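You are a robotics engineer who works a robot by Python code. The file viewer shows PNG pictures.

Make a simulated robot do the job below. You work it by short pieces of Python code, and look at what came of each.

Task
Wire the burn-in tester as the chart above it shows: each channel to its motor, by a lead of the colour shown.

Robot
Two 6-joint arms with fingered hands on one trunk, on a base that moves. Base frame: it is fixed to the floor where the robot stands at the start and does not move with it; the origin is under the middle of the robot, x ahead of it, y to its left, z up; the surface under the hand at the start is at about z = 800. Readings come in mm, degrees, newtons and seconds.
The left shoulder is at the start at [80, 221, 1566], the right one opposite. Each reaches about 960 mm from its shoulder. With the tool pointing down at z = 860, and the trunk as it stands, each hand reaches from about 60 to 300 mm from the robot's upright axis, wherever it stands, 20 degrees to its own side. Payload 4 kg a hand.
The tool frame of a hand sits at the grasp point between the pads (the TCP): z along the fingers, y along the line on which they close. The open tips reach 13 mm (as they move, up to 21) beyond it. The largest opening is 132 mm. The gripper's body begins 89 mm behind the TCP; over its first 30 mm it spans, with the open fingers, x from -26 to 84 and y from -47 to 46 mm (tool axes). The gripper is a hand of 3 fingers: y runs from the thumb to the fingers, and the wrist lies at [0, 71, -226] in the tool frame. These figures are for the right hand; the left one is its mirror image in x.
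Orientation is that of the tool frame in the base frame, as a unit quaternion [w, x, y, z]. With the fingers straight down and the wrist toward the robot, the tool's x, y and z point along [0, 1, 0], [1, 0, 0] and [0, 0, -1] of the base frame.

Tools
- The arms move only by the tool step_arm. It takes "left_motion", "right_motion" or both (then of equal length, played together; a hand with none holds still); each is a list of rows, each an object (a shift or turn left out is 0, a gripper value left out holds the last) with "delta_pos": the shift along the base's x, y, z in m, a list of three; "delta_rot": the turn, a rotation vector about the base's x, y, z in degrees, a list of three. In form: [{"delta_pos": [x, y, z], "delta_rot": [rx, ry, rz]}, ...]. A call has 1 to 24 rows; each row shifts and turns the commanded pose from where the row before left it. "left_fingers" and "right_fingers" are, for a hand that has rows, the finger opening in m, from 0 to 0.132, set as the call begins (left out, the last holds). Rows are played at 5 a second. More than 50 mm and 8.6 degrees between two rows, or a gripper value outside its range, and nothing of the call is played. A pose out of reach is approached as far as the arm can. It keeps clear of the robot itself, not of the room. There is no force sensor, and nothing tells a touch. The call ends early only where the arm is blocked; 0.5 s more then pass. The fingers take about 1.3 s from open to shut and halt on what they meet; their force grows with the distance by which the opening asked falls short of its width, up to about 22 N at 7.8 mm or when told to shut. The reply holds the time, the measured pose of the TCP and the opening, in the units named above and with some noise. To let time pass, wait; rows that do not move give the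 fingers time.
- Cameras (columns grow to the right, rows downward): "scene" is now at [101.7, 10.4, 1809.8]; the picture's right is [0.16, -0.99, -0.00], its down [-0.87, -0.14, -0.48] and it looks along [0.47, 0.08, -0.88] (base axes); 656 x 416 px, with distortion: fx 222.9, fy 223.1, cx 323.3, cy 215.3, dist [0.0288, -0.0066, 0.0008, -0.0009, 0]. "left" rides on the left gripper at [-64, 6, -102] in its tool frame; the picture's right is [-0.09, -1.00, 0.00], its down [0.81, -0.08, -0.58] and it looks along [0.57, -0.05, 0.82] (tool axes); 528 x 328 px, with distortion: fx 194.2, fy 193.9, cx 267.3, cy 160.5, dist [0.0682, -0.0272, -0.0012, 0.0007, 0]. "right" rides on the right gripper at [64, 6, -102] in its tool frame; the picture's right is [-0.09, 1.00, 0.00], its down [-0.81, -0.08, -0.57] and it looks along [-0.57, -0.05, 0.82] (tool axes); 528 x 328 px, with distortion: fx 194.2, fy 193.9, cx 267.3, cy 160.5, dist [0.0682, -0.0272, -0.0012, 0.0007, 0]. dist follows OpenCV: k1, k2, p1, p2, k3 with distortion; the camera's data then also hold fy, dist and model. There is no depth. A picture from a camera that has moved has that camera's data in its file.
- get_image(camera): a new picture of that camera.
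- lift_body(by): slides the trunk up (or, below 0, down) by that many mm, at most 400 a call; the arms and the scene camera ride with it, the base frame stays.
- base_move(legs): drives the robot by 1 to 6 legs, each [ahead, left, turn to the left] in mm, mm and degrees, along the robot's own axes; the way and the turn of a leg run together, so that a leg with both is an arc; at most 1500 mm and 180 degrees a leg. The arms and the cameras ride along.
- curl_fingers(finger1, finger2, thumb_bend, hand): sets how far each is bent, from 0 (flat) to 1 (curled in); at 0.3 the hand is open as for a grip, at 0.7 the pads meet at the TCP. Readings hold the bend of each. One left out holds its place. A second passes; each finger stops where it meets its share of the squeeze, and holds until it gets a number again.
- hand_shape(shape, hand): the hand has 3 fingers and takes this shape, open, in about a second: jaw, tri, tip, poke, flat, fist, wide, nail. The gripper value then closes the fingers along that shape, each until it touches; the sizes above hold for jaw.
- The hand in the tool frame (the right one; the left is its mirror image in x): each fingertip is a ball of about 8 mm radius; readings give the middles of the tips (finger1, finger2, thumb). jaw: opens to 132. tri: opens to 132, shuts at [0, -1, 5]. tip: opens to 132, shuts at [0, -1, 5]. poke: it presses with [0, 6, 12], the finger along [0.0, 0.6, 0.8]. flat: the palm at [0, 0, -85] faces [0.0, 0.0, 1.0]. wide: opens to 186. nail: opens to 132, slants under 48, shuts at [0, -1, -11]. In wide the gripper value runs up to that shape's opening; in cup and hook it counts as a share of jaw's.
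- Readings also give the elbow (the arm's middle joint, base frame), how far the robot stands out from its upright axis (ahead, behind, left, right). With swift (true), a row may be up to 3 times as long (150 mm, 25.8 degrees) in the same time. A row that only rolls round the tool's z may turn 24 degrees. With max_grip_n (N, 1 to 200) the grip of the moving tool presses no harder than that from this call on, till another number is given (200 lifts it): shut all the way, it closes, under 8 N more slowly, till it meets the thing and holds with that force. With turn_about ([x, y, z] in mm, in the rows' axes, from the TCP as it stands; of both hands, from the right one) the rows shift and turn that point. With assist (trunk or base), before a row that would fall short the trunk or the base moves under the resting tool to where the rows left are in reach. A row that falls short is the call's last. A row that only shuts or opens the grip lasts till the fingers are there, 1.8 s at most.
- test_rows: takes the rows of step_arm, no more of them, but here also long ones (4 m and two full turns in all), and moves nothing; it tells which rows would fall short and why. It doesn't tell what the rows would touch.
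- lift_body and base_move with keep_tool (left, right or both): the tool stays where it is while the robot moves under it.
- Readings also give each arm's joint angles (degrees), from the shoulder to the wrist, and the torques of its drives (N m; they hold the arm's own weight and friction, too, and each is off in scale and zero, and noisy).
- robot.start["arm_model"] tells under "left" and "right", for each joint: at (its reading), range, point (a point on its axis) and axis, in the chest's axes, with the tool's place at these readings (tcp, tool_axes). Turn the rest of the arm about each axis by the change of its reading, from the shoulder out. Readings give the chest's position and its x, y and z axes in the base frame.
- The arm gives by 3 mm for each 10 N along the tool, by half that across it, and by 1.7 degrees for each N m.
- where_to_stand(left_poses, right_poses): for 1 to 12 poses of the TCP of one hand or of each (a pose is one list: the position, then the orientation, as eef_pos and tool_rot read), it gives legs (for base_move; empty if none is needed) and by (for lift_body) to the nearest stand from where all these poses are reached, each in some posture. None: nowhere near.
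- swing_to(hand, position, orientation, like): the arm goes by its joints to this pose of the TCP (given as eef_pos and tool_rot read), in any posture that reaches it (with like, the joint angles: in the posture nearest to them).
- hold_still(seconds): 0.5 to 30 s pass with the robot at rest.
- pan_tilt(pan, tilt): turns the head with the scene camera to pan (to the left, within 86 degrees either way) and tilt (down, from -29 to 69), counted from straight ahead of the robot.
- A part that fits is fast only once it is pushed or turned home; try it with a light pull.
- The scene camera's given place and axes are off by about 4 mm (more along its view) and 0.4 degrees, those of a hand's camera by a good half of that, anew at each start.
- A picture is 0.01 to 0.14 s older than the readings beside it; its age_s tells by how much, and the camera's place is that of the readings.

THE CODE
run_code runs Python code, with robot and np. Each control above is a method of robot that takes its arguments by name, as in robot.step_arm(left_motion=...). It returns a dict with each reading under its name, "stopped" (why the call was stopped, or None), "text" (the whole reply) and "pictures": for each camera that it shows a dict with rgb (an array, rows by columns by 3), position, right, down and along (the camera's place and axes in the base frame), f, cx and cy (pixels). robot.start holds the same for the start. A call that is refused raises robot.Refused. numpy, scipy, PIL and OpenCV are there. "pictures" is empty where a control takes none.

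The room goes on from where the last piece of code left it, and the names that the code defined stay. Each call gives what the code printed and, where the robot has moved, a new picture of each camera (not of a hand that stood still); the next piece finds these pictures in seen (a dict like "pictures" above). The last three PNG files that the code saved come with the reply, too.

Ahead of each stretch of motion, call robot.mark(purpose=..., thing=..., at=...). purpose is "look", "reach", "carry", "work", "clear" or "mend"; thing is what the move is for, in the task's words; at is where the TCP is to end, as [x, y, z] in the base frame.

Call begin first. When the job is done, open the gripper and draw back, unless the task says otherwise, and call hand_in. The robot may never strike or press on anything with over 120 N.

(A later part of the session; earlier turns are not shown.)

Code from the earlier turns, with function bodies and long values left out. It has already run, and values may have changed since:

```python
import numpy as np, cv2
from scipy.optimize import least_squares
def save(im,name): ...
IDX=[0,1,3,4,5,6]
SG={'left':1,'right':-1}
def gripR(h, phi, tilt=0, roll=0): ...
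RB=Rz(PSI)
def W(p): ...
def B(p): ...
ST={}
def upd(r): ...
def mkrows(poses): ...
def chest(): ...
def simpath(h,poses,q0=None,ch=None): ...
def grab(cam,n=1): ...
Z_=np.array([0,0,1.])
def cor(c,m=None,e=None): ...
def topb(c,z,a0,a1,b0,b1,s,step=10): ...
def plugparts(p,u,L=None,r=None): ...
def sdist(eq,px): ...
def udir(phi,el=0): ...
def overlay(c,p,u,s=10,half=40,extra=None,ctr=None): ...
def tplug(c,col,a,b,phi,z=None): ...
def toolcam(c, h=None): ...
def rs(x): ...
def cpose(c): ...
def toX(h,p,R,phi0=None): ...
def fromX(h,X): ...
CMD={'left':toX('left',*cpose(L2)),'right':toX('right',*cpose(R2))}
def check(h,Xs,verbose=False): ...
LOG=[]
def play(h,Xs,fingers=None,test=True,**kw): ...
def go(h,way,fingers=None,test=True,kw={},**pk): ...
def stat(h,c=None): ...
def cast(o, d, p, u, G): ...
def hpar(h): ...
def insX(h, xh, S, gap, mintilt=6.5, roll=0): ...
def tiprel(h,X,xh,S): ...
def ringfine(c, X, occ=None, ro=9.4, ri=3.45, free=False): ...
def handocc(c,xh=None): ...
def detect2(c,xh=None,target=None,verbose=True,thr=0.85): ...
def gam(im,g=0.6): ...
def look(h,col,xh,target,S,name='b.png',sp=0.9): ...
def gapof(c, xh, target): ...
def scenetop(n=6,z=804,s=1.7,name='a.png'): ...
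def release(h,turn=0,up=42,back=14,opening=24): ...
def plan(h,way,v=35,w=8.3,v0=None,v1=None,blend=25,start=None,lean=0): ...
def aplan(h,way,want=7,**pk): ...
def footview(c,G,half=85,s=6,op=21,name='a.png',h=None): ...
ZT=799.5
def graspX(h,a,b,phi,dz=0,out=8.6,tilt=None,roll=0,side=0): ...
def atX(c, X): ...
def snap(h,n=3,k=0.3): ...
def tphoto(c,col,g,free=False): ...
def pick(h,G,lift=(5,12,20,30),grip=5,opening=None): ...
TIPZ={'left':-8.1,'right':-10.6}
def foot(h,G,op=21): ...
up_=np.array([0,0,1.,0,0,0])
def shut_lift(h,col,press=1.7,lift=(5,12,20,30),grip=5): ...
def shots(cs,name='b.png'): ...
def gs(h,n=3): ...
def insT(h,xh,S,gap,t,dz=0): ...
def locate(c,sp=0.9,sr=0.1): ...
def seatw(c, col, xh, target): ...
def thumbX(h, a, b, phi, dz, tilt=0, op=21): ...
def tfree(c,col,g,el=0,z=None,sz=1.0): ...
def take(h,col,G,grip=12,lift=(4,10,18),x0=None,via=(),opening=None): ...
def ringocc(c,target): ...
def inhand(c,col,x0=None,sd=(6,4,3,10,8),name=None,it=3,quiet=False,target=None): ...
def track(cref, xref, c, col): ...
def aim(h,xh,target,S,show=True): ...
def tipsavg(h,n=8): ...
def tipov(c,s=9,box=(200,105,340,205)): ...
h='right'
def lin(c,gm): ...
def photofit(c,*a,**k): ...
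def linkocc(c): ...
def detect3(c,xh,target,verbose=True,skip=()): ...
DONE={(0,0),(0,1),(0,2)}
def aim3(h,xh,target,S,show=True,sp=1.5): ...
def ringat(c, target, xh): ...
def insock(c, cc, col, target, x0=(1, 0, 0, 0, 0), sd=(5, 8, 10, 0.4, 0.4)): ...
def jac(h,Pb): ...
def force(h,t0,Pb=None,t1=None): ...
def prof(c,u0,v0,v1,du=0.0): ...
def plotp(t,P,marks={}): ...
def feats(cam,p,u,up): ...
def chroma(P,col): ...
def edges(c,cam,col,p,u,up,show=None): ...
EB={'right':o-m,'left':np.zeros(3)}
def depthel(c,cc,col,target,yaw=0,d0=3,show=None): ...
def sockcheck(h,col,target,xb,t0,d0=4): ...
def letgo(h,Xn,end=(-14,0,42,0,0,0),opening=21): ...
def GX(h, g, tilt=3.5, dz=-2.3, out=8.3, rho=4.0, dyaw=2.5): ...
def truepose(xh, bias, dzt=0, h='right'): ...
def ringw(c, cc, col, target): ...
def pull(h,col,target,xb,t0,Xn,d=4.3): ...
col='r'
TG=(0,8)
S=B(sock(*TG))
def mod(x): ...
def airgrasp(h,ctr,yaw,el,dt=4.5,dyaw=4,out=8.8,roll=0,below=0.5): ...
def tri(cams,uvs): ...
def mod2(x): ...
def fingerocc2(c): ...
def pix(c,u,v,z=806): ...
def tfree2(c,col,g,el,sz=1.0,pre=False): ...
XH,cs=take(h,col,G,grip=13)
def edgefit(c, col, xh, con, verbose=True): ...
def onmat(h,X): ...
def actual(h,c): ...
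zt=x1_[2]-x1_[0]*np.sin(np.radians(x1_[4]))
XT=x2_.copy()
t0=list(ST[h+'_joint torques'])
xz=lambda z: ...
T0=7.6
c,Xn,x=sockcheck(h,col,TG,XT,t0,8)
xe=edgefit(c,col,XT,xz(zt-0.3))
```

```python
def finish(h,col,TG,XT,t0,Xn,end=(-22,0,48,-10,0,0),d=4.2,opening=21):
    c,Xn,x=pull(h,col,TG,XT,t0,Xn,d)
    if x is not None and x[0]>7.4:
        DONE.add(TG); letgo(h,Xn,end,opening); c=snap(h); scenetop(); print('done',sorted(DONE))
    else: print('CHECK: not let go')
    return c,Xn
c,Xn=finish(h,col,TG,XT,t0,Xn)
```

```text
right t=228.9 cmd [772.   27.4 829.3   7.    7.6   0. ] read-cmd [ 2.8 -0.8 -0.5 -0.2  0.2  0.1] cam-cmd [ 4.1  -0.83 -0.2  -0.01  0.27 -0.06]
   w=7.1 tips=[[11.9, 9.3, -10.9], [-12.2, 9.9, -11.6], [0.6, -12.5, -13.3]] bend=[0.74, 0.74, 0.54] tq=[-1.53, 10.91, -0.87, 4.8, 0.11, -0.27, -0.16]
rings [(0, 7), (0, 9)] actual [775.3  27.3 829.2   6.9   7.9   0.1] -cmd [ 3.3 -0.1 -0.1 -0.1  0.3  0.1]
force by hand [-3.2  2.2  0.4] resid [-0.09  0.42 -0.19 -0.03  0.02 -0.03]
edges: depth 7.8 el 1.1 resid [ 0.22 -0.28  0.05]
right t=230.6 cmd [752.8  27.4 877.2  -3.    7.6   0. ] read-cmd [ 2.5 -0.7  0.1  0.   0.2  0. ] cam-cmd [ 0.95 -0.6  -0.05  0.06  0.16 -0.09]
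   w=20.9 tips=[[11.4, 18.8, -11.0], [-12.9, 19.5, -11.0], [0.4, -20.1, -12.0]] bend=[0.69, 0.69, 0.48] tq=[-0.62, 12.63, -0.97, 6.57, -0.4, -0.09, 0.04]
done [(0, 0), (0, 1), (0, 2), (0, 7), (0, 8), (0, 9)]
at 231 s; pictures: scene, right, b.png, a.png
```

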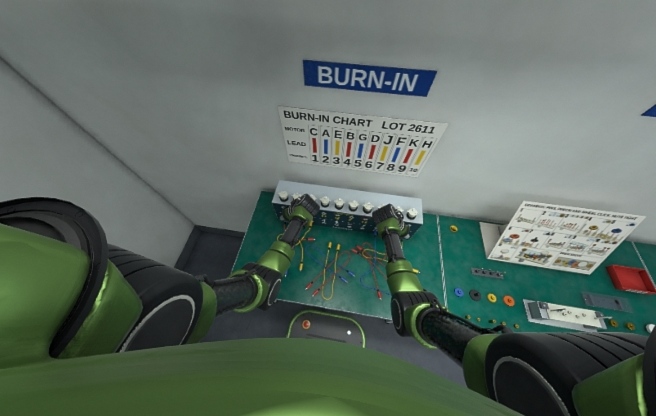

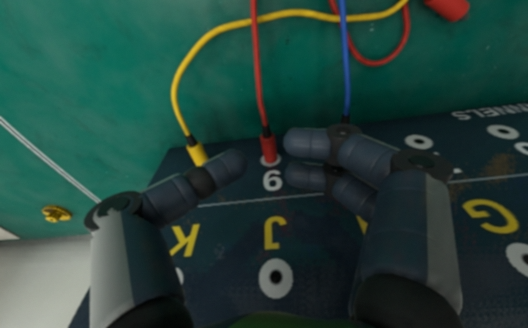

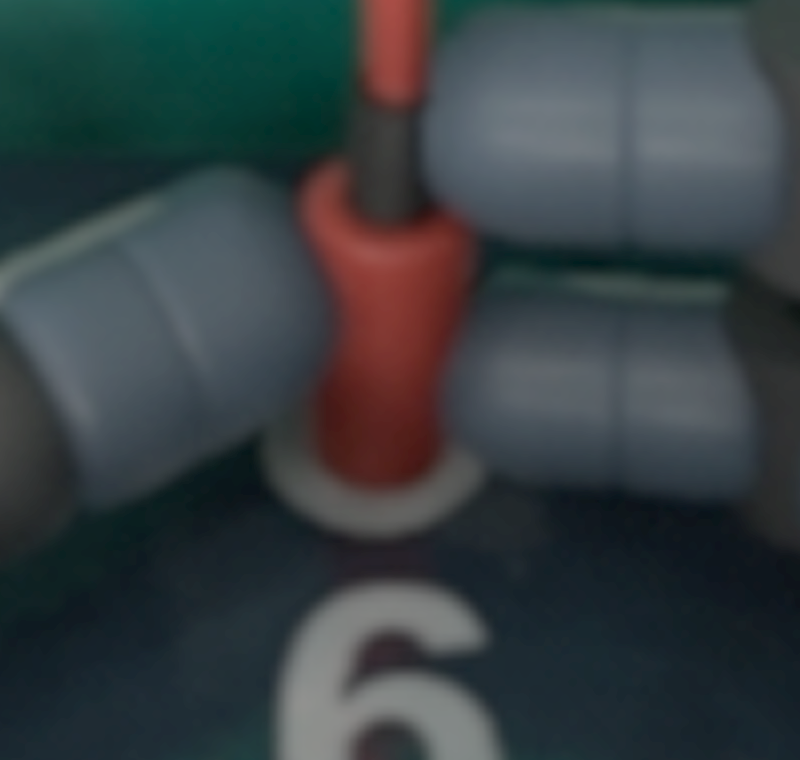

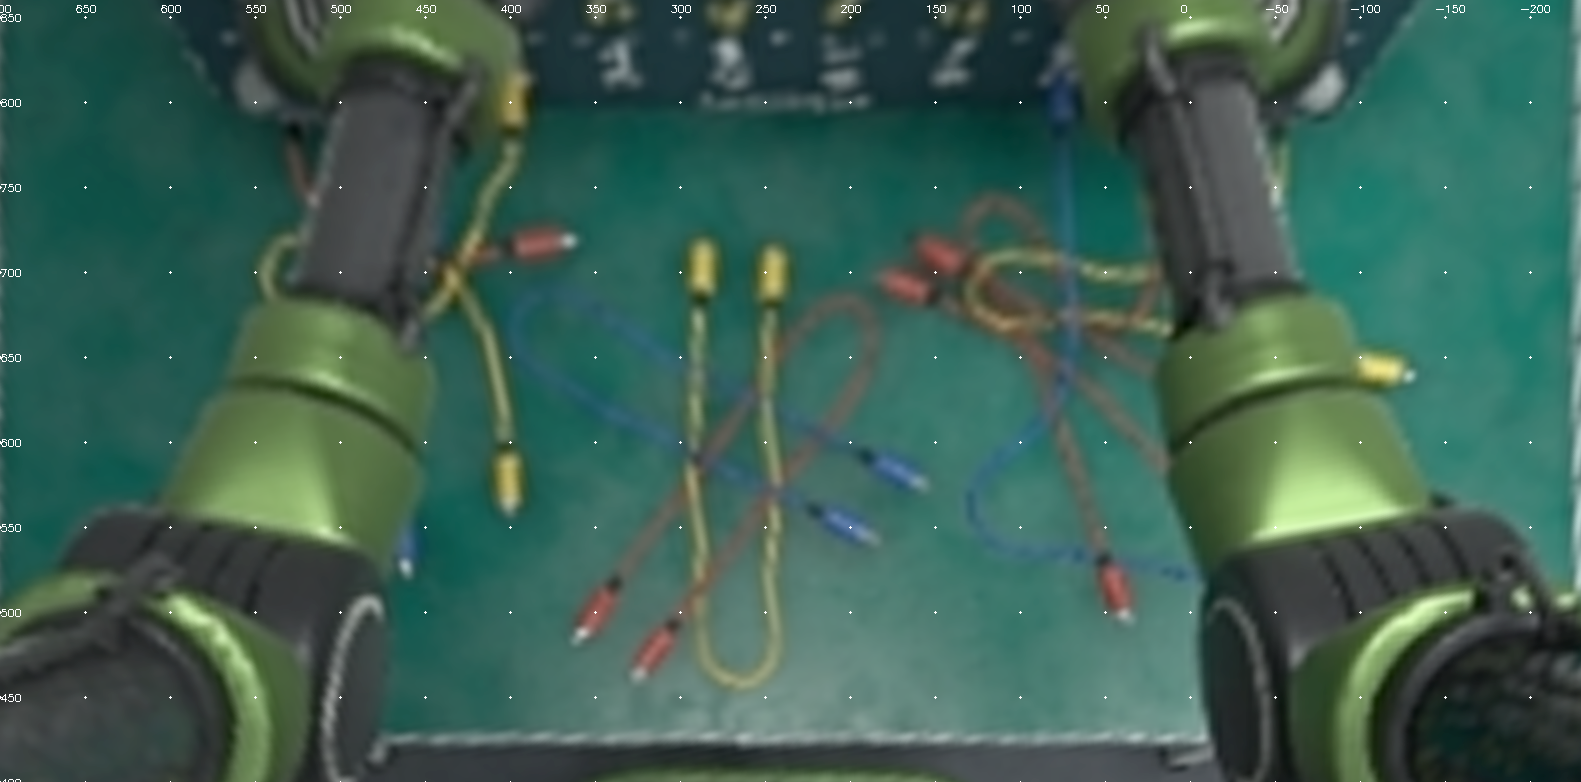

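```python
def margin(h,X,cz):
    c_,Rc=chest(); c_=c_.copy(); c_[2]=cz
    X0=np.array([680,243+SG[h]*221,860,0,5,0.]) ; q0=np.array(ST[h+'_joint angles'])[IDX]
    path=[CMD[h]+(X0-CMD[h])*s for s in (0,0.5,1)]+[X0+(np.array(X,float)-X0)*s+np.array([0,0,0,0,0,-SG[h]*25*np.sin(np.pi*s)*(abs(X[3])>60)]) for s in np.linspace(0.1,1,12)]
    o=simpath(h,[fromX(h,x) for x in path],q0,(c_,Rc))[-1]
    return f'{o[6]:4.0f}(e{o[2]:3.0f})' if o[7]<0.5 else '   --     '
zs=(1566,1540,1515,1490,1465)
T_={'right':{'low7':[780,150,830,6,6,0],'low6':[780,212,830,6,6,0],'low5':[780,274,830,6,6,0],'low4':[780,336,830,6,6,0],'upD':[780,336,925,6,6,0],'upE':[780,274,925,6,6,0],'upK':[780,-36,925,6,6,0],'upJ':[780,26,925,6,6,0],
 'R4a':[690,160,794,75,3,0],'R4b':[708,142,794,62,3,0],'Y2a':[695,245,794,0,3,0],'Y2b':[695,288,794,0,3,0],'B2a':[590,180,794,-117,3,0],'B2b':[556,210,794,-117,3,0],'B2ah':[590,180,818,-117,3,0],'Y3b':[643,-105,794,-92,3,0],'Y3bh':[643,-105,818,-92,3,0],'B3b':[510,-92,794,-88,3,0],'B3bh':[510,-92,818,-88,3,0],'R3b':[520,50,794,-157,3,0]},
 'left':{'low4':[780,336,830,-6,6,0],'low5':[780,274,830,-6,6,0],'low6':[780,212,830,-6,6,0],'upA':[780,522,925,-6,6,0],'upB':[780,460,925,-6,6,0],'upE':[780,274,925,-6,6,0],'R2a':[508,345,794,143,3,0],'R2b':[485,312,794,143,3,0],'B1b':[553,462,794,180,3,0],'Y1b':[586,402,794,178,3,0],'R1b':[714,391,794,-83,3,0],'R4a':[690,160,794,70,3,0],'R4b':[708,142,794,57,3,0],'Y2b':[695,288,794,-5,3,0],'Y2a':[695,245,794,-5,3,0]}}
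print(zs)
for hh in T_:
    for k,X in T_[hh].items(): print(hh,f'{k:5s}',*[margin(hh,X,z) for z in zs])
```

```text
(1566, 1540, 1515, 1490, 1465)
right low7    28(e 30)   35(e 44)   30(e 53)   26(e 60)   22(e 66)
right low6     --        27(e 29)   30(e 42)   25(e 51)   21(e 58)
right low5     --         --         --        27(e 35)   21(e 45)
right low4     --         --         --         --         --     
right upD      --        22(e 32)   16(e 42)   11(e 49)    8(e 55)
right upE     22(e 43)   18(e 51)   14(e 57)   10(e 63)    7(e 67)
right upK     35(e 74)   32(e 80)   29(e 84)   25(e 88)   22(e 92)
right upJ     31(e 73)   27(e 78)   24(e 83)   21(e 87)   18(e 91)
right R4a     57(e 63)   52(e 70)   48(e 77)   45(e 82)   42(e 88)
right R4b     57(e 59)   65(e 67)   61(e 73)   57(e 79)   54(e 85)
right Y2a      --        27(e 29)   23(e 43)   18(e 52)   14(e 60)
right Y2b      --         --        26(e 28)   20(e 42)   14(e 51)
right B2a     20(e 55)   15(e 64)   11(e 70)    6(e 76)    2(e 82)
right B2b     22(e 60)   17(e 68)   13(e 74)    9(e 80)    5(e 85)
right B2ah    15(e 63)   11(e 70)    7(e 76)    3(e 82)    --     
right Y3b     17(e 40)   10(e 51)    4(e 59)    --         --     
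right Y3bh    10(e 50)    4(e 59)    --         --         --     
right B3b     11(e 72)    7(e 79)    3(e 85)    --         --     
right B3bh     7(e 78)    3(e 85)    --         --         --     
right R3b     24(e 77)   20(e 84)   16(e 90)   13(e 95)    9(e100)
left low4    28(e 30)   35(e 44)   30(e 53)   26(e 60)   22(e 66)
left low5     --        26(e 28)   30(e 42)   25(e 51)   21(e 58)
left low6     --         --         --        27(e 35)   21(e 45)
left upA     35(e 74)   32(e 80)   28(e 84)   25(e 88)   22(e 92)
left upB     30(e 73)   27(e 78)   24(e 83)   21(e 87)   17(e 91)
left upE     22(e 56)   18(e 62)   14(e 68)   11(e 72)    8(e 76)
left R2a     28(e 76)   24(e 83)   20(e 89)   17(e 94)   14(e 99)
left R2b     32(e 77)   29(e 84)   25(e 90)   22(e 95)   19(e100)
left B1b     32(e 75)   28(e 82)   25(e 88)   22(e 93)   18(e 99)
left Y1b     38(e 71)   35(e 78)   31(e 84)   28(e 90)   25(e 95)
left R1b     26(e 63)   23(e 70)   21(e 77)   19(e 82)   17(e 88)
left R4a      --         --         --         --         --     
left R4b      --         --         --         --         --     
left Y2b     29(e 31)   30(e 45)   25(e 54)   21(e 62)   17(e 68)
left Y2a      --        31(e 34)   25(e 46)   20(e 55)   16(e 62)
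at 231 s; pictures: none, as the robot has not moved
```

```python
def resample(Xs,n):
    t=np.linspace(0,len(Xs)-1,n+1); return np.array([np.interp(t,np.arange(len(Xs)),Xs[:,k]) for k in range(6)]).T
def play2(P,fingers={},**kw):
    n=max(len(v) for v in P.values())-1; P={k:resample(v,n) for k,v in P.items()}
    rows={k:mkrows([fromX(k,x) for x in v]) for k,v in P.items()}
    nch=int(np.ceil(n/24)); ch=int(np.ceil(n/nch))
    t=robot.test_rows(**{k+'_motion':mkrows([fromX(k,x) for x in resample(v,min(n,24))]) for k,v in P.items()})['text']
    if 'short' in t or 'every row is in reach' not in t: raise RuntimeError('not moved: '+t)
    for i in range(0,n,ch):
        a={k+'_motion':r[i:i+ch] for k,r in rows.items()}; a.update({k+'_fingers':f/1000 for k,f in fingers.items()})
        r=upd(robot.step_arm(**a,**kw)); LOG.append(r['text'])
        for k in P: CMD[k]=P[k][min(i+ch,n)].copy()
        if r['stopped'] or 'short' in r['text']: print('STOP',r['text']); raise RuntimeError('stopped')
def trunk(by,keep=None):
    z0=ST['chest position'][2]; kw={} if keep is None else {'keep_tool':keep}
    r=upd(robot.lift_body(by=by,**kw)); print('trunk',z0,'->',ST['chest position'][2],r['stopped'])
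    for k in CMD:
        if keep not in (k,'both'): CMD[k][2]+=ST['chest position'][2]-z0
PL=aplan('left',[[690,450,915,25,6,0],[525,385,945,138,3,0]],v=38,blend=50)
PR=plan('right',[[725,70,900,20,5,0],[696,146,918,66,3,0]],v=30,blend=40); print(check('right',PR))
robot.mark(purpose='reach',thing='red lead, plug for channel 6',at=W([696,146,795]).round().tolist())
play2({'left':PL,'right':PR},{'left':21,'right':21})
trunk(-72)
cl=snap('left',3,k=0.8); c=snap('right',5,k=0.8)
save(gam(topb(cor(c),806,620,790,50,260,5,step=20),0.8),'a.png'); save(gam(topb(cor(cl),806,430,640,230,480,4,step=20),0.8),'b.png')
```

```text
plan rows 19 lean 26 margin -5.0
(np.float64(31.20937018160302), np.float64(0.004018110016573234))
trunk 1565.5 -> 1494.0 None
left t=236.8 cmd [525.  385.  873.5 138.    3.    0. ] read-cmd [-1.9 -0.4 -2.1  0.4 -0.  -0.1] cam-cmd [-1.52  0.39 -1.54  0.4   0.15 -0.09]
   w=21.4 tips=[[-12.9, 19.5, -10.7], [11.8, 19.2, -10.8], [0.1, -19.7, -11.8]] bend=[0.69, 0.69, 0.48] tq=[-0.88, 2.45, -0.36, 5.12, 0.72, -0.06, -0.12]
right t=236.8 cmd [696.  146.  846.5  66.    3.    0. ] read-cmd [ 1.5 -0.6 -1.8  0.1  0.3  0.1] cam-cmd [ 1.12 -0.2  -0.58  0.27  0.03  0.09]
   w=20.9 tips=[[11.4, 18.8, -11.0], [-12.9, 19.5, -11.0], [0.4, -20.1, -12.0]] bend=[0.69, 0.69, 0.48] tq=[-0.56, 8.79, -0.9, 6.76, -0.4, 0.45, 0.12]
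at 237 s; pictures: scene, right, left, a.png, b.png
```

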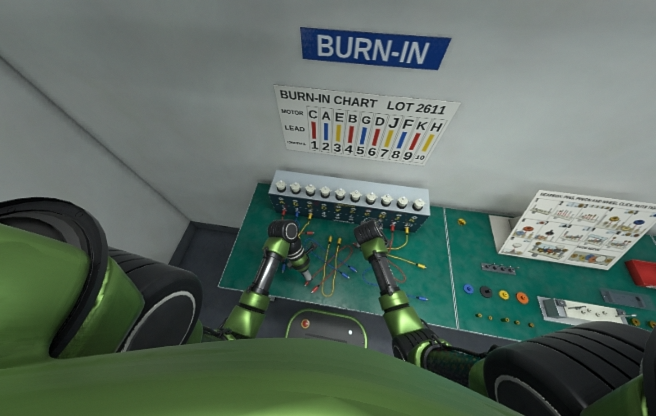

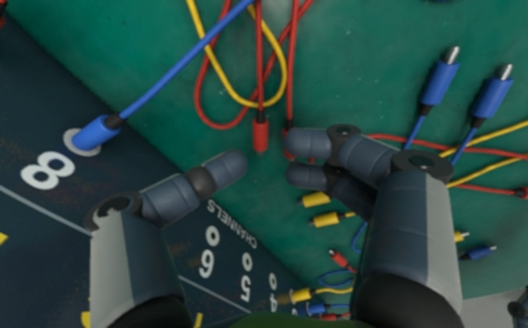

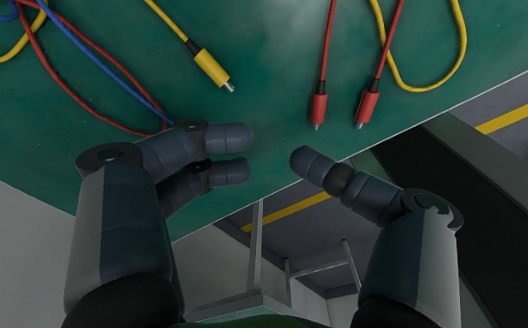

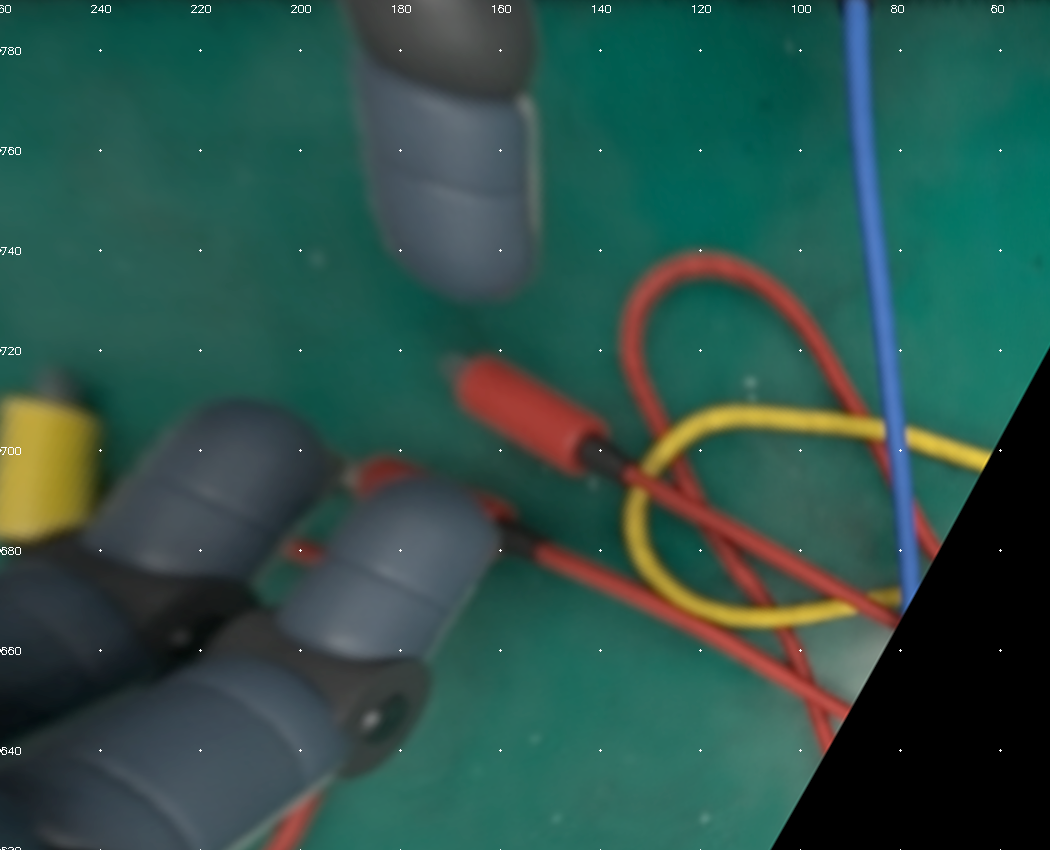

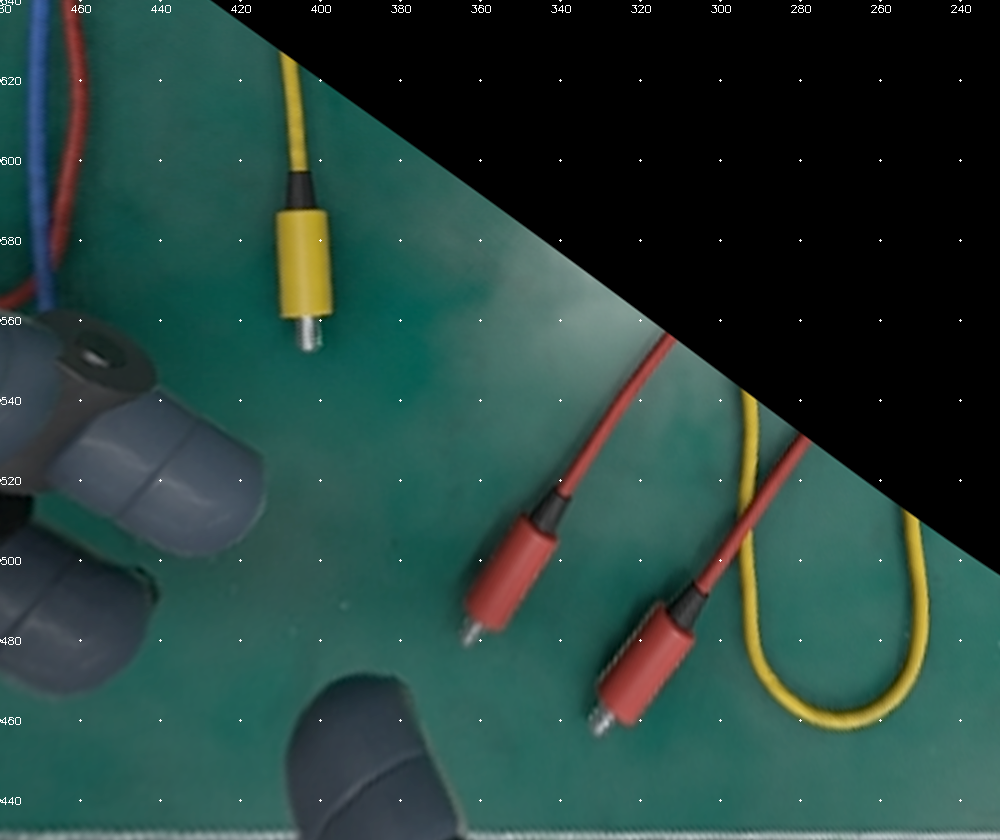

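```python
g1,im1=tfree2(c,'r',[706,152,60],-8); g2,im2=tfree2(c,'r',[689,172,68],0,sz=0.3)
save(gam(np.hstack([im1,im2]),0.7),'b.png')
cs_=grab('scene',6); save(gam(topb(cor(cs_),804,520,800,60,360,4,step=20),0.8),'a.png')
```

```text
on mat [706.43 152.69  59.57  -2.4   -0.08] z 805.9 rms 4.32
on mat [688.09 172.37  67.21   0.65   0.  ] z 805.6 rms 1.8
at 237 s; pictures: b.png, a.png
```

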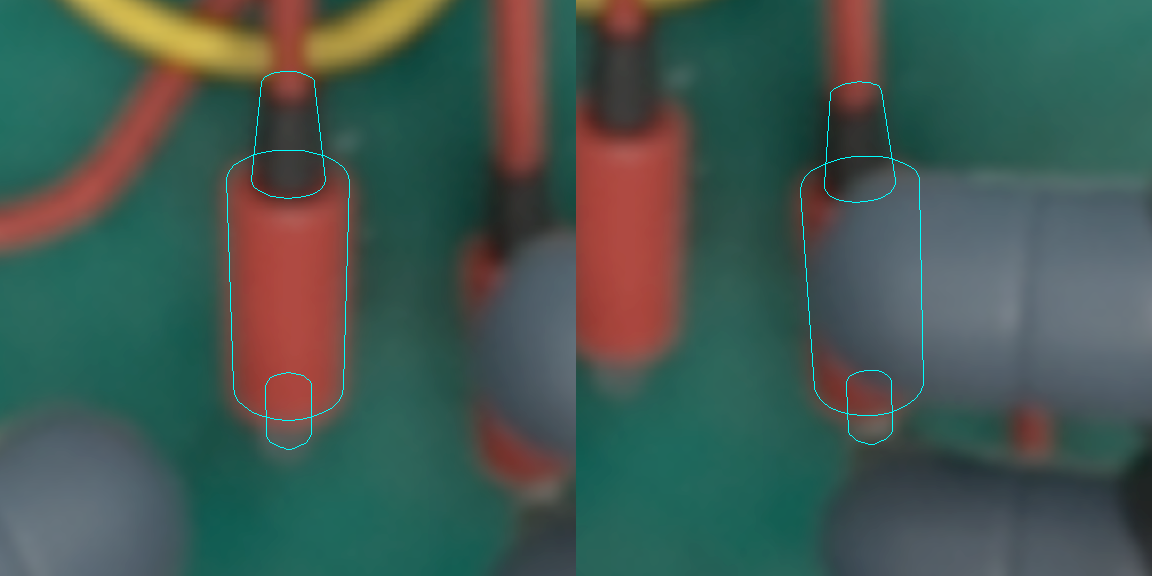

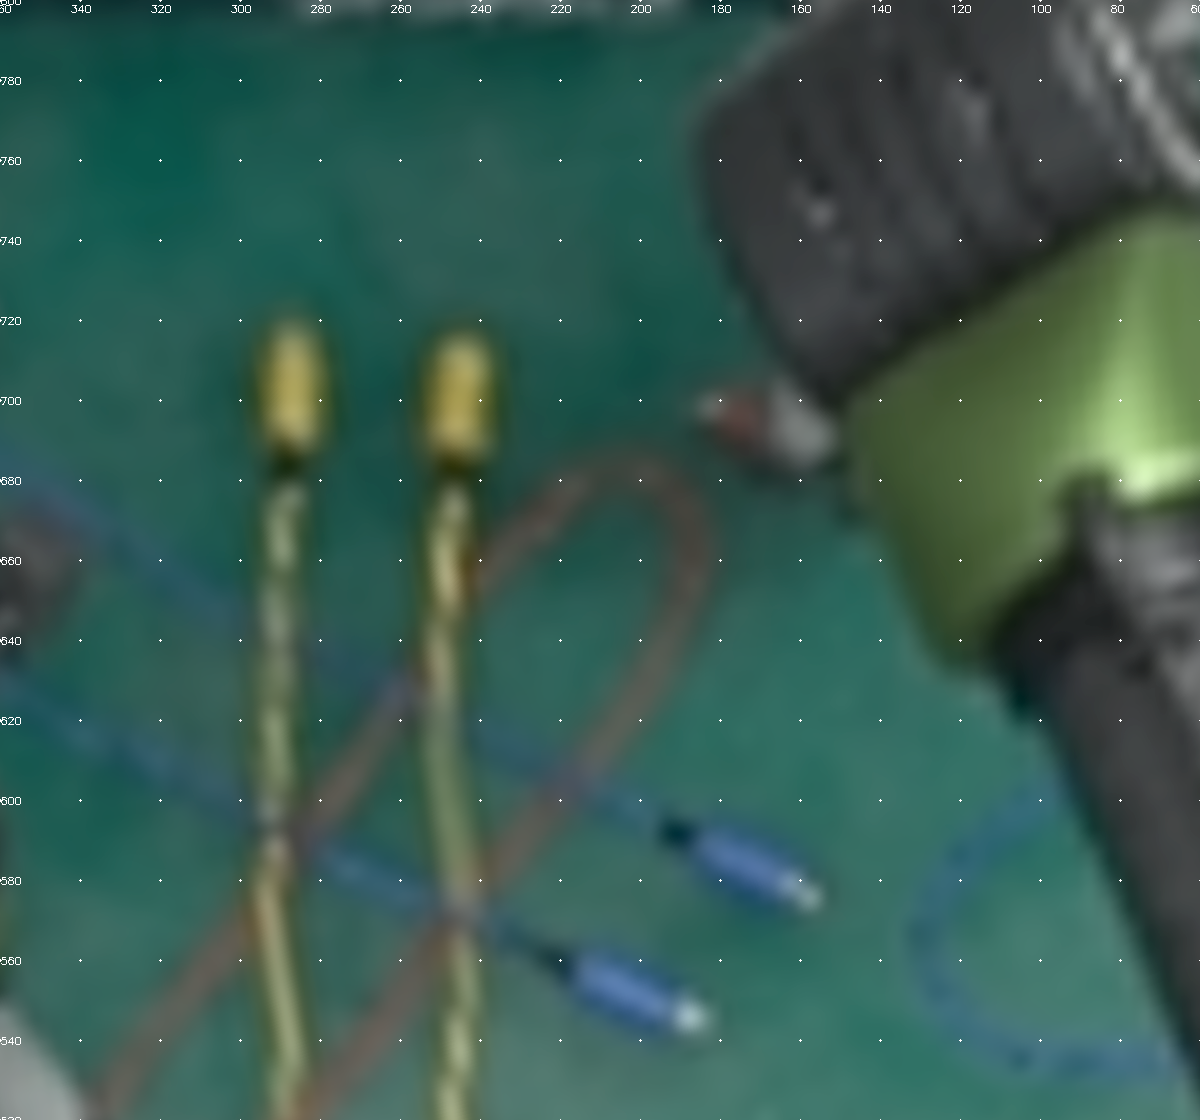

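```python
def thumbR(h,a,b,phi,dz,roll=5,tilt=2):
    R=gripR(h,phi,tilt,-SG[h]*roll); return np.r_[np.array([a,b,ZT+10.5+dz])-R@np.array([0,-19.7,TIPZ[h]-1.5]),phi,tilt,-SG[h]*roll]
G=GX(h,g1,tilt=2,rho=0,dyaw=3,out=8.6,dz=-2.6)
way=[thumbR(h,709,186,62,12),thumbR(h,707,183,62,1.5),thumbR(h,695,165,62,1),thumbR(h,675,165,62,1),thumbR(h,680,162,62,19),G+up_*22]
Xs=plan(h,way,v=13,v0=10,v1=8,blend=6); print(Xs.round(0))
robot.mark(purpose='reach',thing='red plug for channel 6, easing its twin aside',at=W(G[:3]).round().tolist())
play(h,Xs)
c=snap(h,5); col='r'
g,im=tfree2(c,col,g1[:3],-4); save(gam(im,0.7),'b.png')
G=GX(h,g,tilt=2,rho=0,dyaw=3,out=8.6,dz=-2.6); print(G); footview(c,G,half=70,s=7)
```

```text
[[697. 146. 846.  66.   3.   0.]
 [696. 155. 839.  65.   3.   1.]
 [695. 166. 832.  65.   3.   2.]
 [693. 176. 825.  64.   2.   3.]
 [692. 187. 818.  63.   2.   4.]
 [691. 195. 809.  62.   2.   5.]
 [686. 189. 801.  62.   2.   5.]
 [679. 178. 801.  62.   2.   5.]
 [667. 175. 801.  62.   2.   5.]
 [658. 174. 806.  62.   2.   5.]
 [663. 172. 817.  62.   2.   5.]
 [673. 165. 818.  62.   2.   4.]
 [683. 158. 817.  62.   2.   2.]
 [694. 151. 817.  62.   2.   1.]
 [702. 146. 816.  63.   2.   0.]]
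right t=240.0 cmd [702.1 145.7 816.4  62.6   2.    0. ] read-cmd [ 1.5 -0.3 -0.3 -0.2 -0.   0.1] cam-cmd [ 0.43  0.35  0.15 -0.17 -0.09  0.11]
   w=20.9 tips=[[11.4, 18.8, -11.0], [-12.9, 19.5, -11.0], [0.4, -20.1, -12.0]] bend=[0.69, 0.69, 0.48] tq=[-0.65, 9.49, -1.0, 6.63, -0.44, 0.37, 0.11]
on mat [707.15 151.9   59.14  -1.81   0.15] z 806.0 rms 4.44
[702.78 144.9  794.43  62.14   2.     0.  ]
at 240 s; pictures: scene, right, b.png, a.png
```

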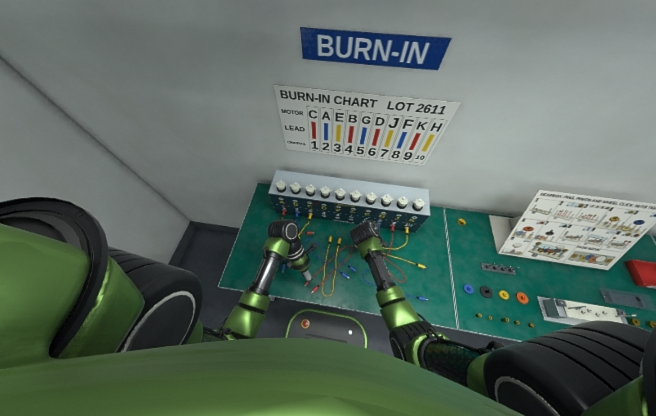

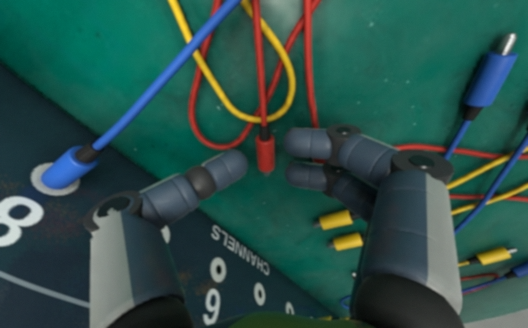

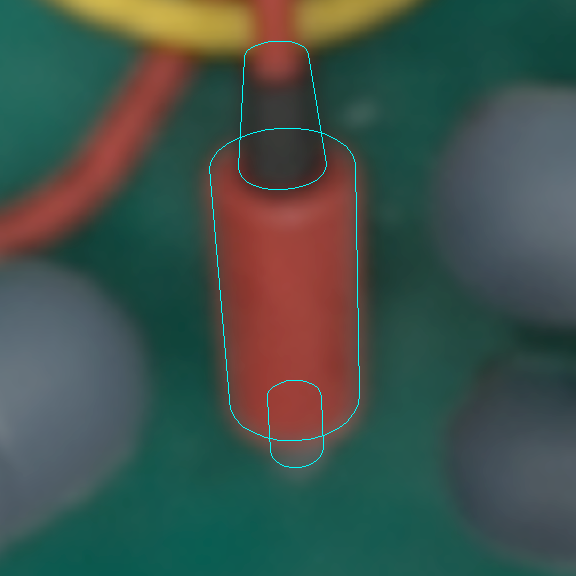

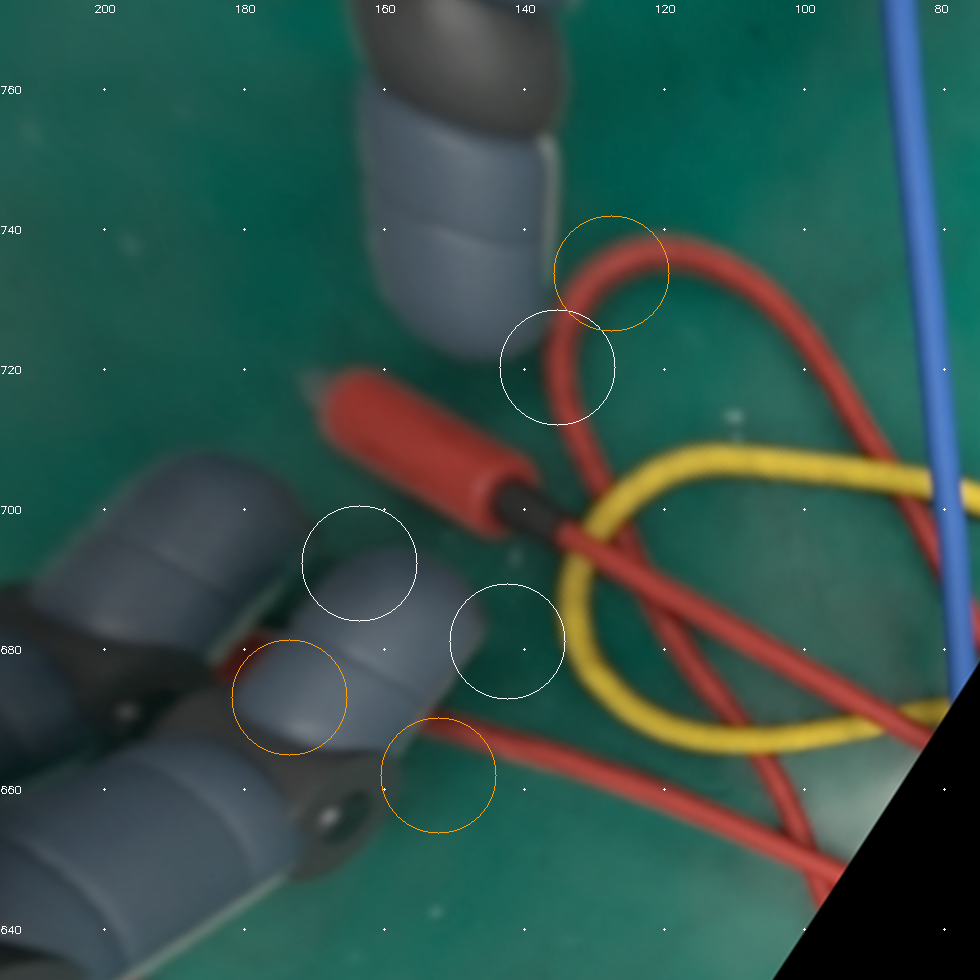

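```python
G1=G+up_*6.0+np.r_[udir(g[2])*0.5,0,0,0]
robot.mark(purpose='reach',thing='red plug for channel 6',at=W(G1[:3]).round().tolist())
go(h,[G1],v=7,v0=7,v1=4,fingers=16)
c0=gs(h,3)
upd(robot.step_arm(right_motion=[{'delta_pos':[0,0,0]}],right_fingers=0.0,max_grip_n=6))
c1=gs(h,3); shots((c0,c1))
```

```text
right t=241.1 cmd [703.  145.3 800.4  62.1   2.    0. ] read-cmd [0.7 1.1 1.9 0.2 0.  0.2] cam-cmd [0.09 0.99 1.82 0.37 0.05 0.18]
   w=15.8 tips=[[11.6, 15.7, -9.9], [-11.8, 14.3, -12.0], [-0.1, -16.6, -11.6]] bend=[0.71, 0.71, 0.51] tq=[-0.6, 8.06, -0.73, 4.98, -0.03, 0.27, 0.04]
right t=242.4 cmd [703.  145.3 800.4  62.1   2.    0. ] read-cmd [0.5 1.7 4.3 0.1 0.3 0.2] cam-cmd [1.34 1.7  2.03 0.28 0.16 0.21]
   w=4.1 tips=[[12.0, 8.9, -11.2], [-12.1, 9.9, -11.5], [0.0, -10.3, -12.9]] bend=[0.74, 0.74, 0.57] tq=[-0.56, 6.43, -1.0, 4.5, -0.31, -0.04, -0.12]
at 243 s; pictures: scene, right, b.png
```

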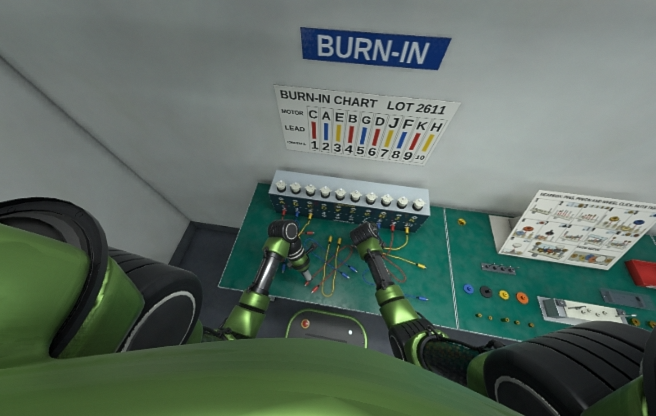

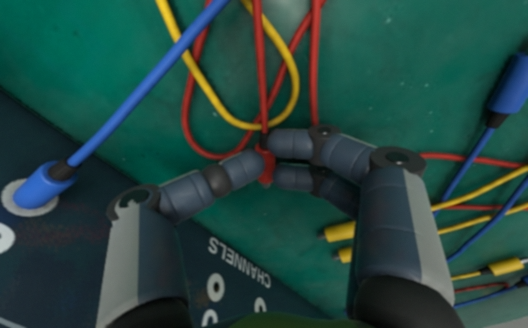

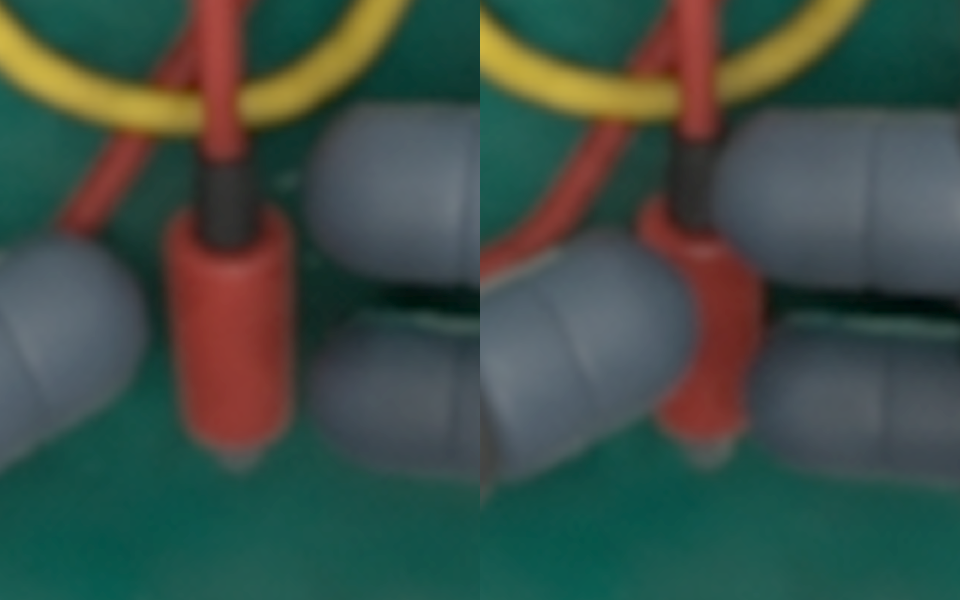

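```python
X=CMD[h].copy(); E_=X+np.r_[udir(59)*20+udir(-31)*15,-8,0,0]+up_*0.5
robot.mark(purpose='carry',thing='red plug: slide it clear of its neighbours',at=W(E_[:3]).round().tolist())
go(h,[E_],v=7,v0=5,v1=5,kw={'max_grip_n':3})
c0=gs(h,3)
X=CMD[h].copy(); play(h,[X,X,X+up_*1,X+up_*2],fingers=19,test=False,max_grip_n=200)
c=snap(h,5); shots((c0,c),'c.png')
q=pix(c,267,170,806); g,im=tfree2(c,col,[q[0],q[1],52],-3); save(gam(im,0.7),'b.png')
G=GX(h,g,tilt=2,rho=0,dyaw=3,out=8.6,dz=-2.6); print(G); footview(c,G,half=70,s=7,op=19)
```

```text
right t=244.0 cmd [726.2 154.7 800.9  54.1   2.    0. ] read-cmd [0.7 0.2 1.4 0.1 0.1 0.1] cam-cmd [ 0.31 -0.75  1.96  0.16  0.08  0.04]
   w=3.6 tips=[[12.0, 8.9, -11.2], [-12.1, 10.9, -10.3], [0.1, -9.9, -12.3]] bend=[0.74, 0.73, 0.57] tq=[-1.1, 10.66, -1.02, 6.25, -0.33, 0.35, 0.22]
right t=245.9 cmd [726.2 154.7 802.9  54.1   2.    0. ] read-cmd [-0.1 -0.8  0.1  0.   0.1  0.1] cam-cmd [ 1.23  1.9  -0.24  0.16  0.07 -0.03]
   w=19.0 tips=[[12.2, 17.5, -11.0], [-12.1, 16.9, -10.5], [-0.1, -19.3, -12.0]] bend=[0.7, 0.7, 0.49] tq=[-0.97, 10.41, -0.81, 6.87, -0.35, 0.12, 0.03]
on mat [731.25 160.12  51.58 -24.81  -0.32] z 809.9 rms 6.4
[725.99 153.76 794.43  54.58   2.     0.  ]
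at 246 s; pictures: scene, right, c.png, b.png, a.png
```

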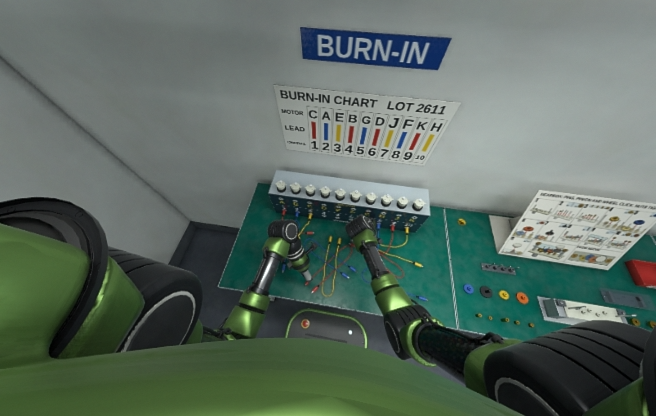

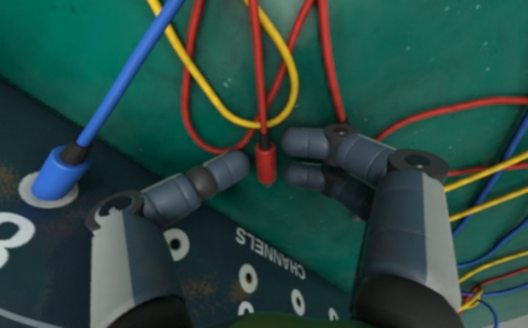

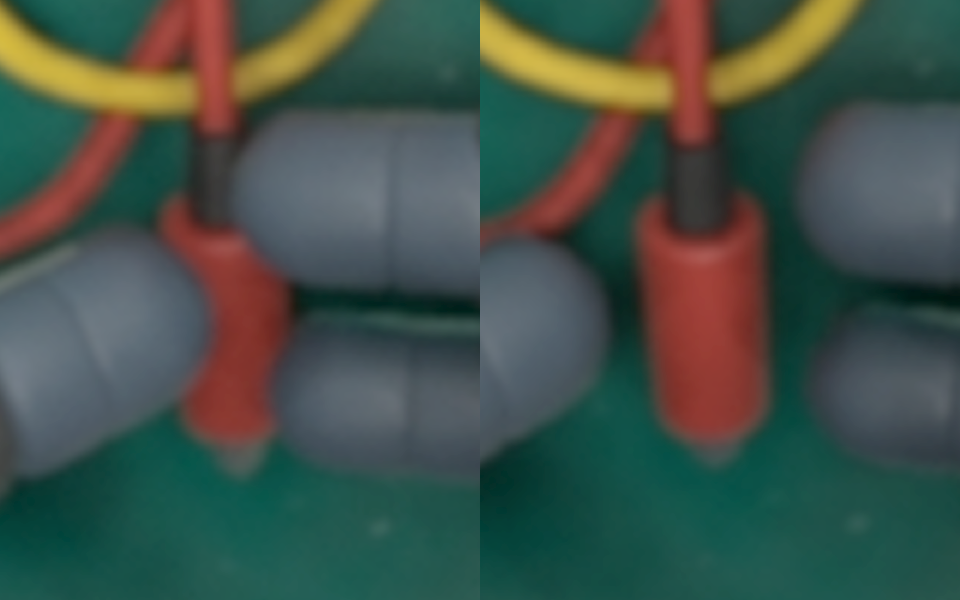

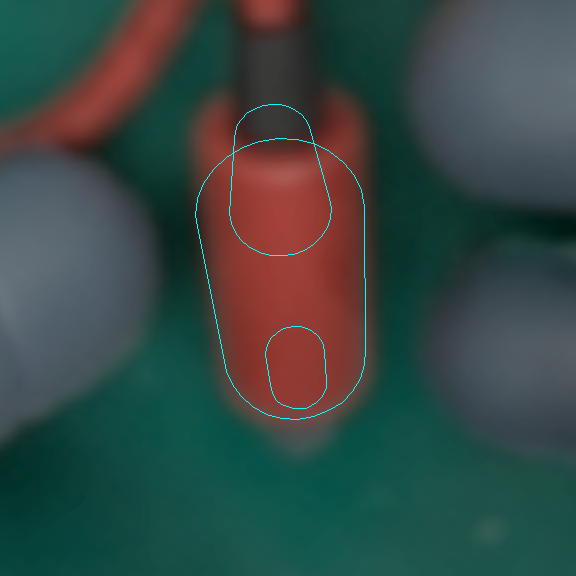

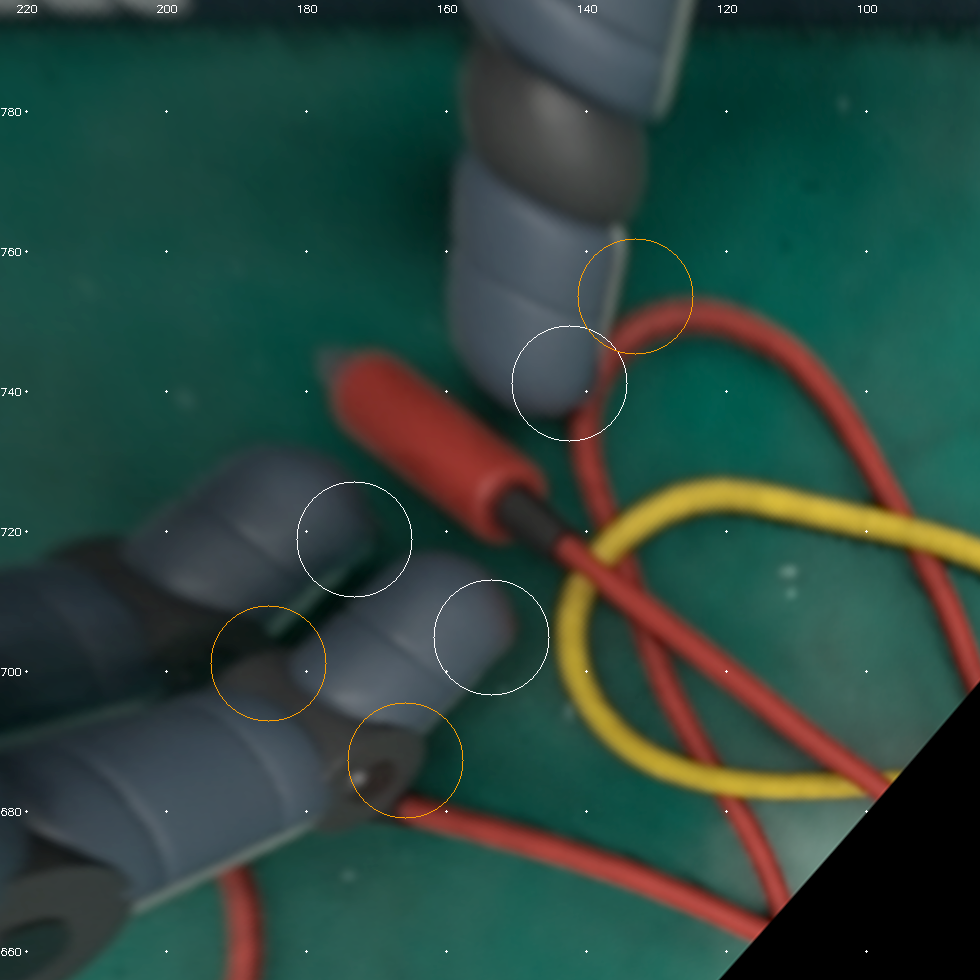

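```python
def matfit(c,col,g,el=0,verbose=True):
    # silhouette and photo fit for place and heading, then the centre-line edges for place along it and tilt
    g,im=tfree(c,col,g,el); cc=cor(c); h=c['name']
    def par(v):
        e=np.radians(v[1]); p=np.array([g[0],g[1],0])+udir(g[2])*v[0]; p[2]=ZT+6*np.cos(e)+12.5*np.sqrt(np.sin(e)**2+1e-5); return W(p),RB@udir(g[2],v[1])
    o,_=edges(c,cc,col,*par([0,g[4]]),Z_); o=o-EB[h]
    def res(v):
        f=feats(cc,*par(v),Z_); return (np.array([f['relend'][1],f['relbase'][1],f['front'][1]])-o)*[1,0.4,1]
    f=least_squares(res,[0,g[4]]); p=B(par(f.x)[0]); g=np.r_[p[:2],g[2],p[2],f.x[1]]
    if verbose: print('matfit',g,f.fun.round(2))
    return g,overlay(cc,*par(f.x),s=8,half=36)
q=pix(c,266,166,806); g,im=matfit(c,col,[q[0],q[1],52],-3); save(gam(im,0.7),'b.png')
G=GX(h,g,tilt=1.5,rho=0,dyaw=5,out=8.2,dz=-2.6); G[:3]+=udir(g[2]+90)*1.2; print(G); footview(c,G,half=45,s=11,op=15)
```

```text
on mat [731.14 160.09  52.43   0.61  -0.23] z 805.3 rms 3.2
matfit [731.58 160.65  52.43 805.86  -1.66] [ 0.01 -0.02  0.  ]
[725.85 155.03 794.32  57.43   1.5    0.  ]
at 246 s; pictures: b.png, a.png
```

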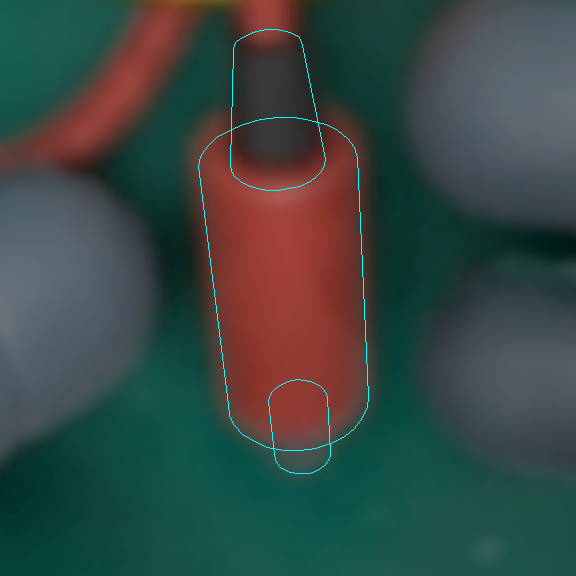

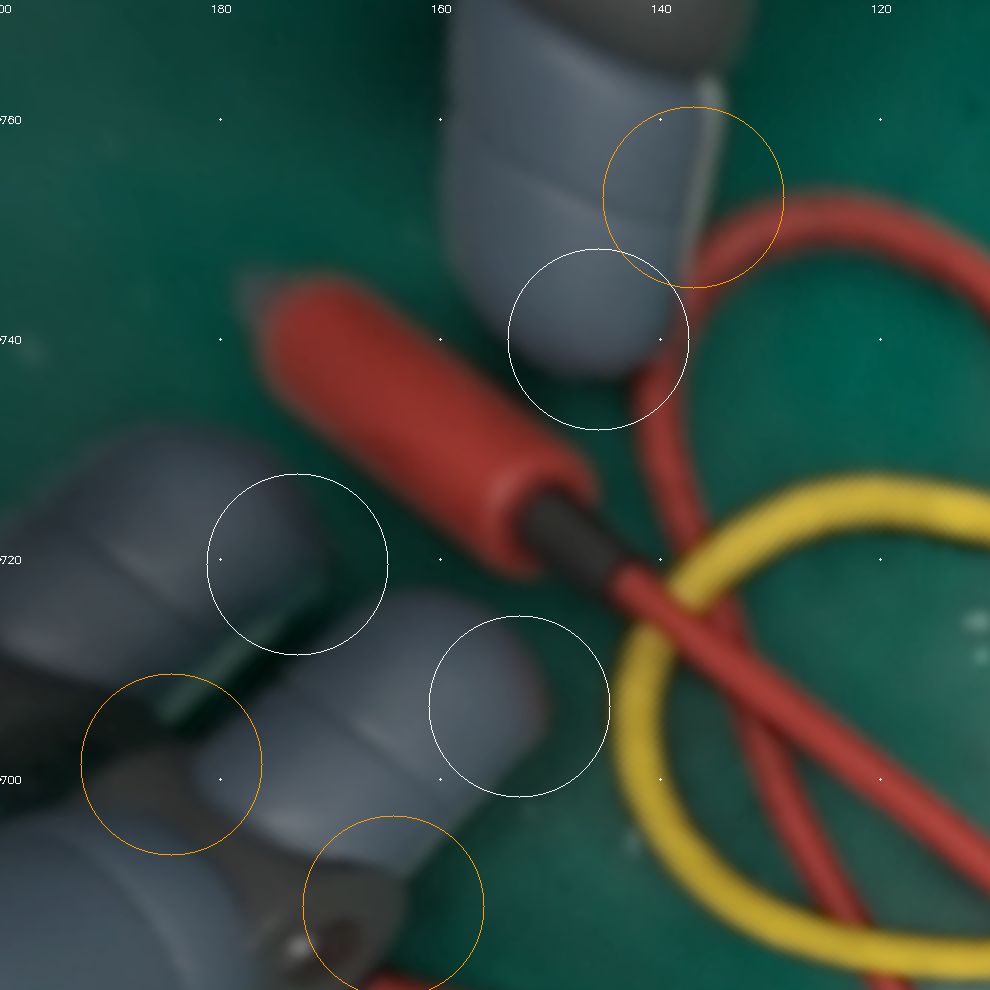

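```python
robot.mark(purpose='reach',thing='red plug for channel 6',at=W(G[:3]).round().tolist())
X=CMD[h].copy(); play(h,[X,G+up_*8,G+up_*7,G+up_*3.5,G],fingers=15,test=False)
c0=gs(h,4); shots((c0,))
```

```text
right t=247.1 cmd [725.9 155.  794.3  57.4   1.5   0. ] read-cmd [ 1.7 -1.8  2.6 -0.3  0.2 -0.6] cam-cmd [ 1.13 -1.41  4.4  -0.22  0.29 -0.65]
   w=15.2 tips=[[12.2, 16.4, -10.1], [-12.2, 15.7, -9.7], [0.9, -16.2, -13.2]] bend=[0.71, 0.71, 0.51] tq=[-1.85, 7.5, -0.89, 2.96, 0.78, 0.26, 0.25]
at 247 s; pictures: scene, right, b.png
```

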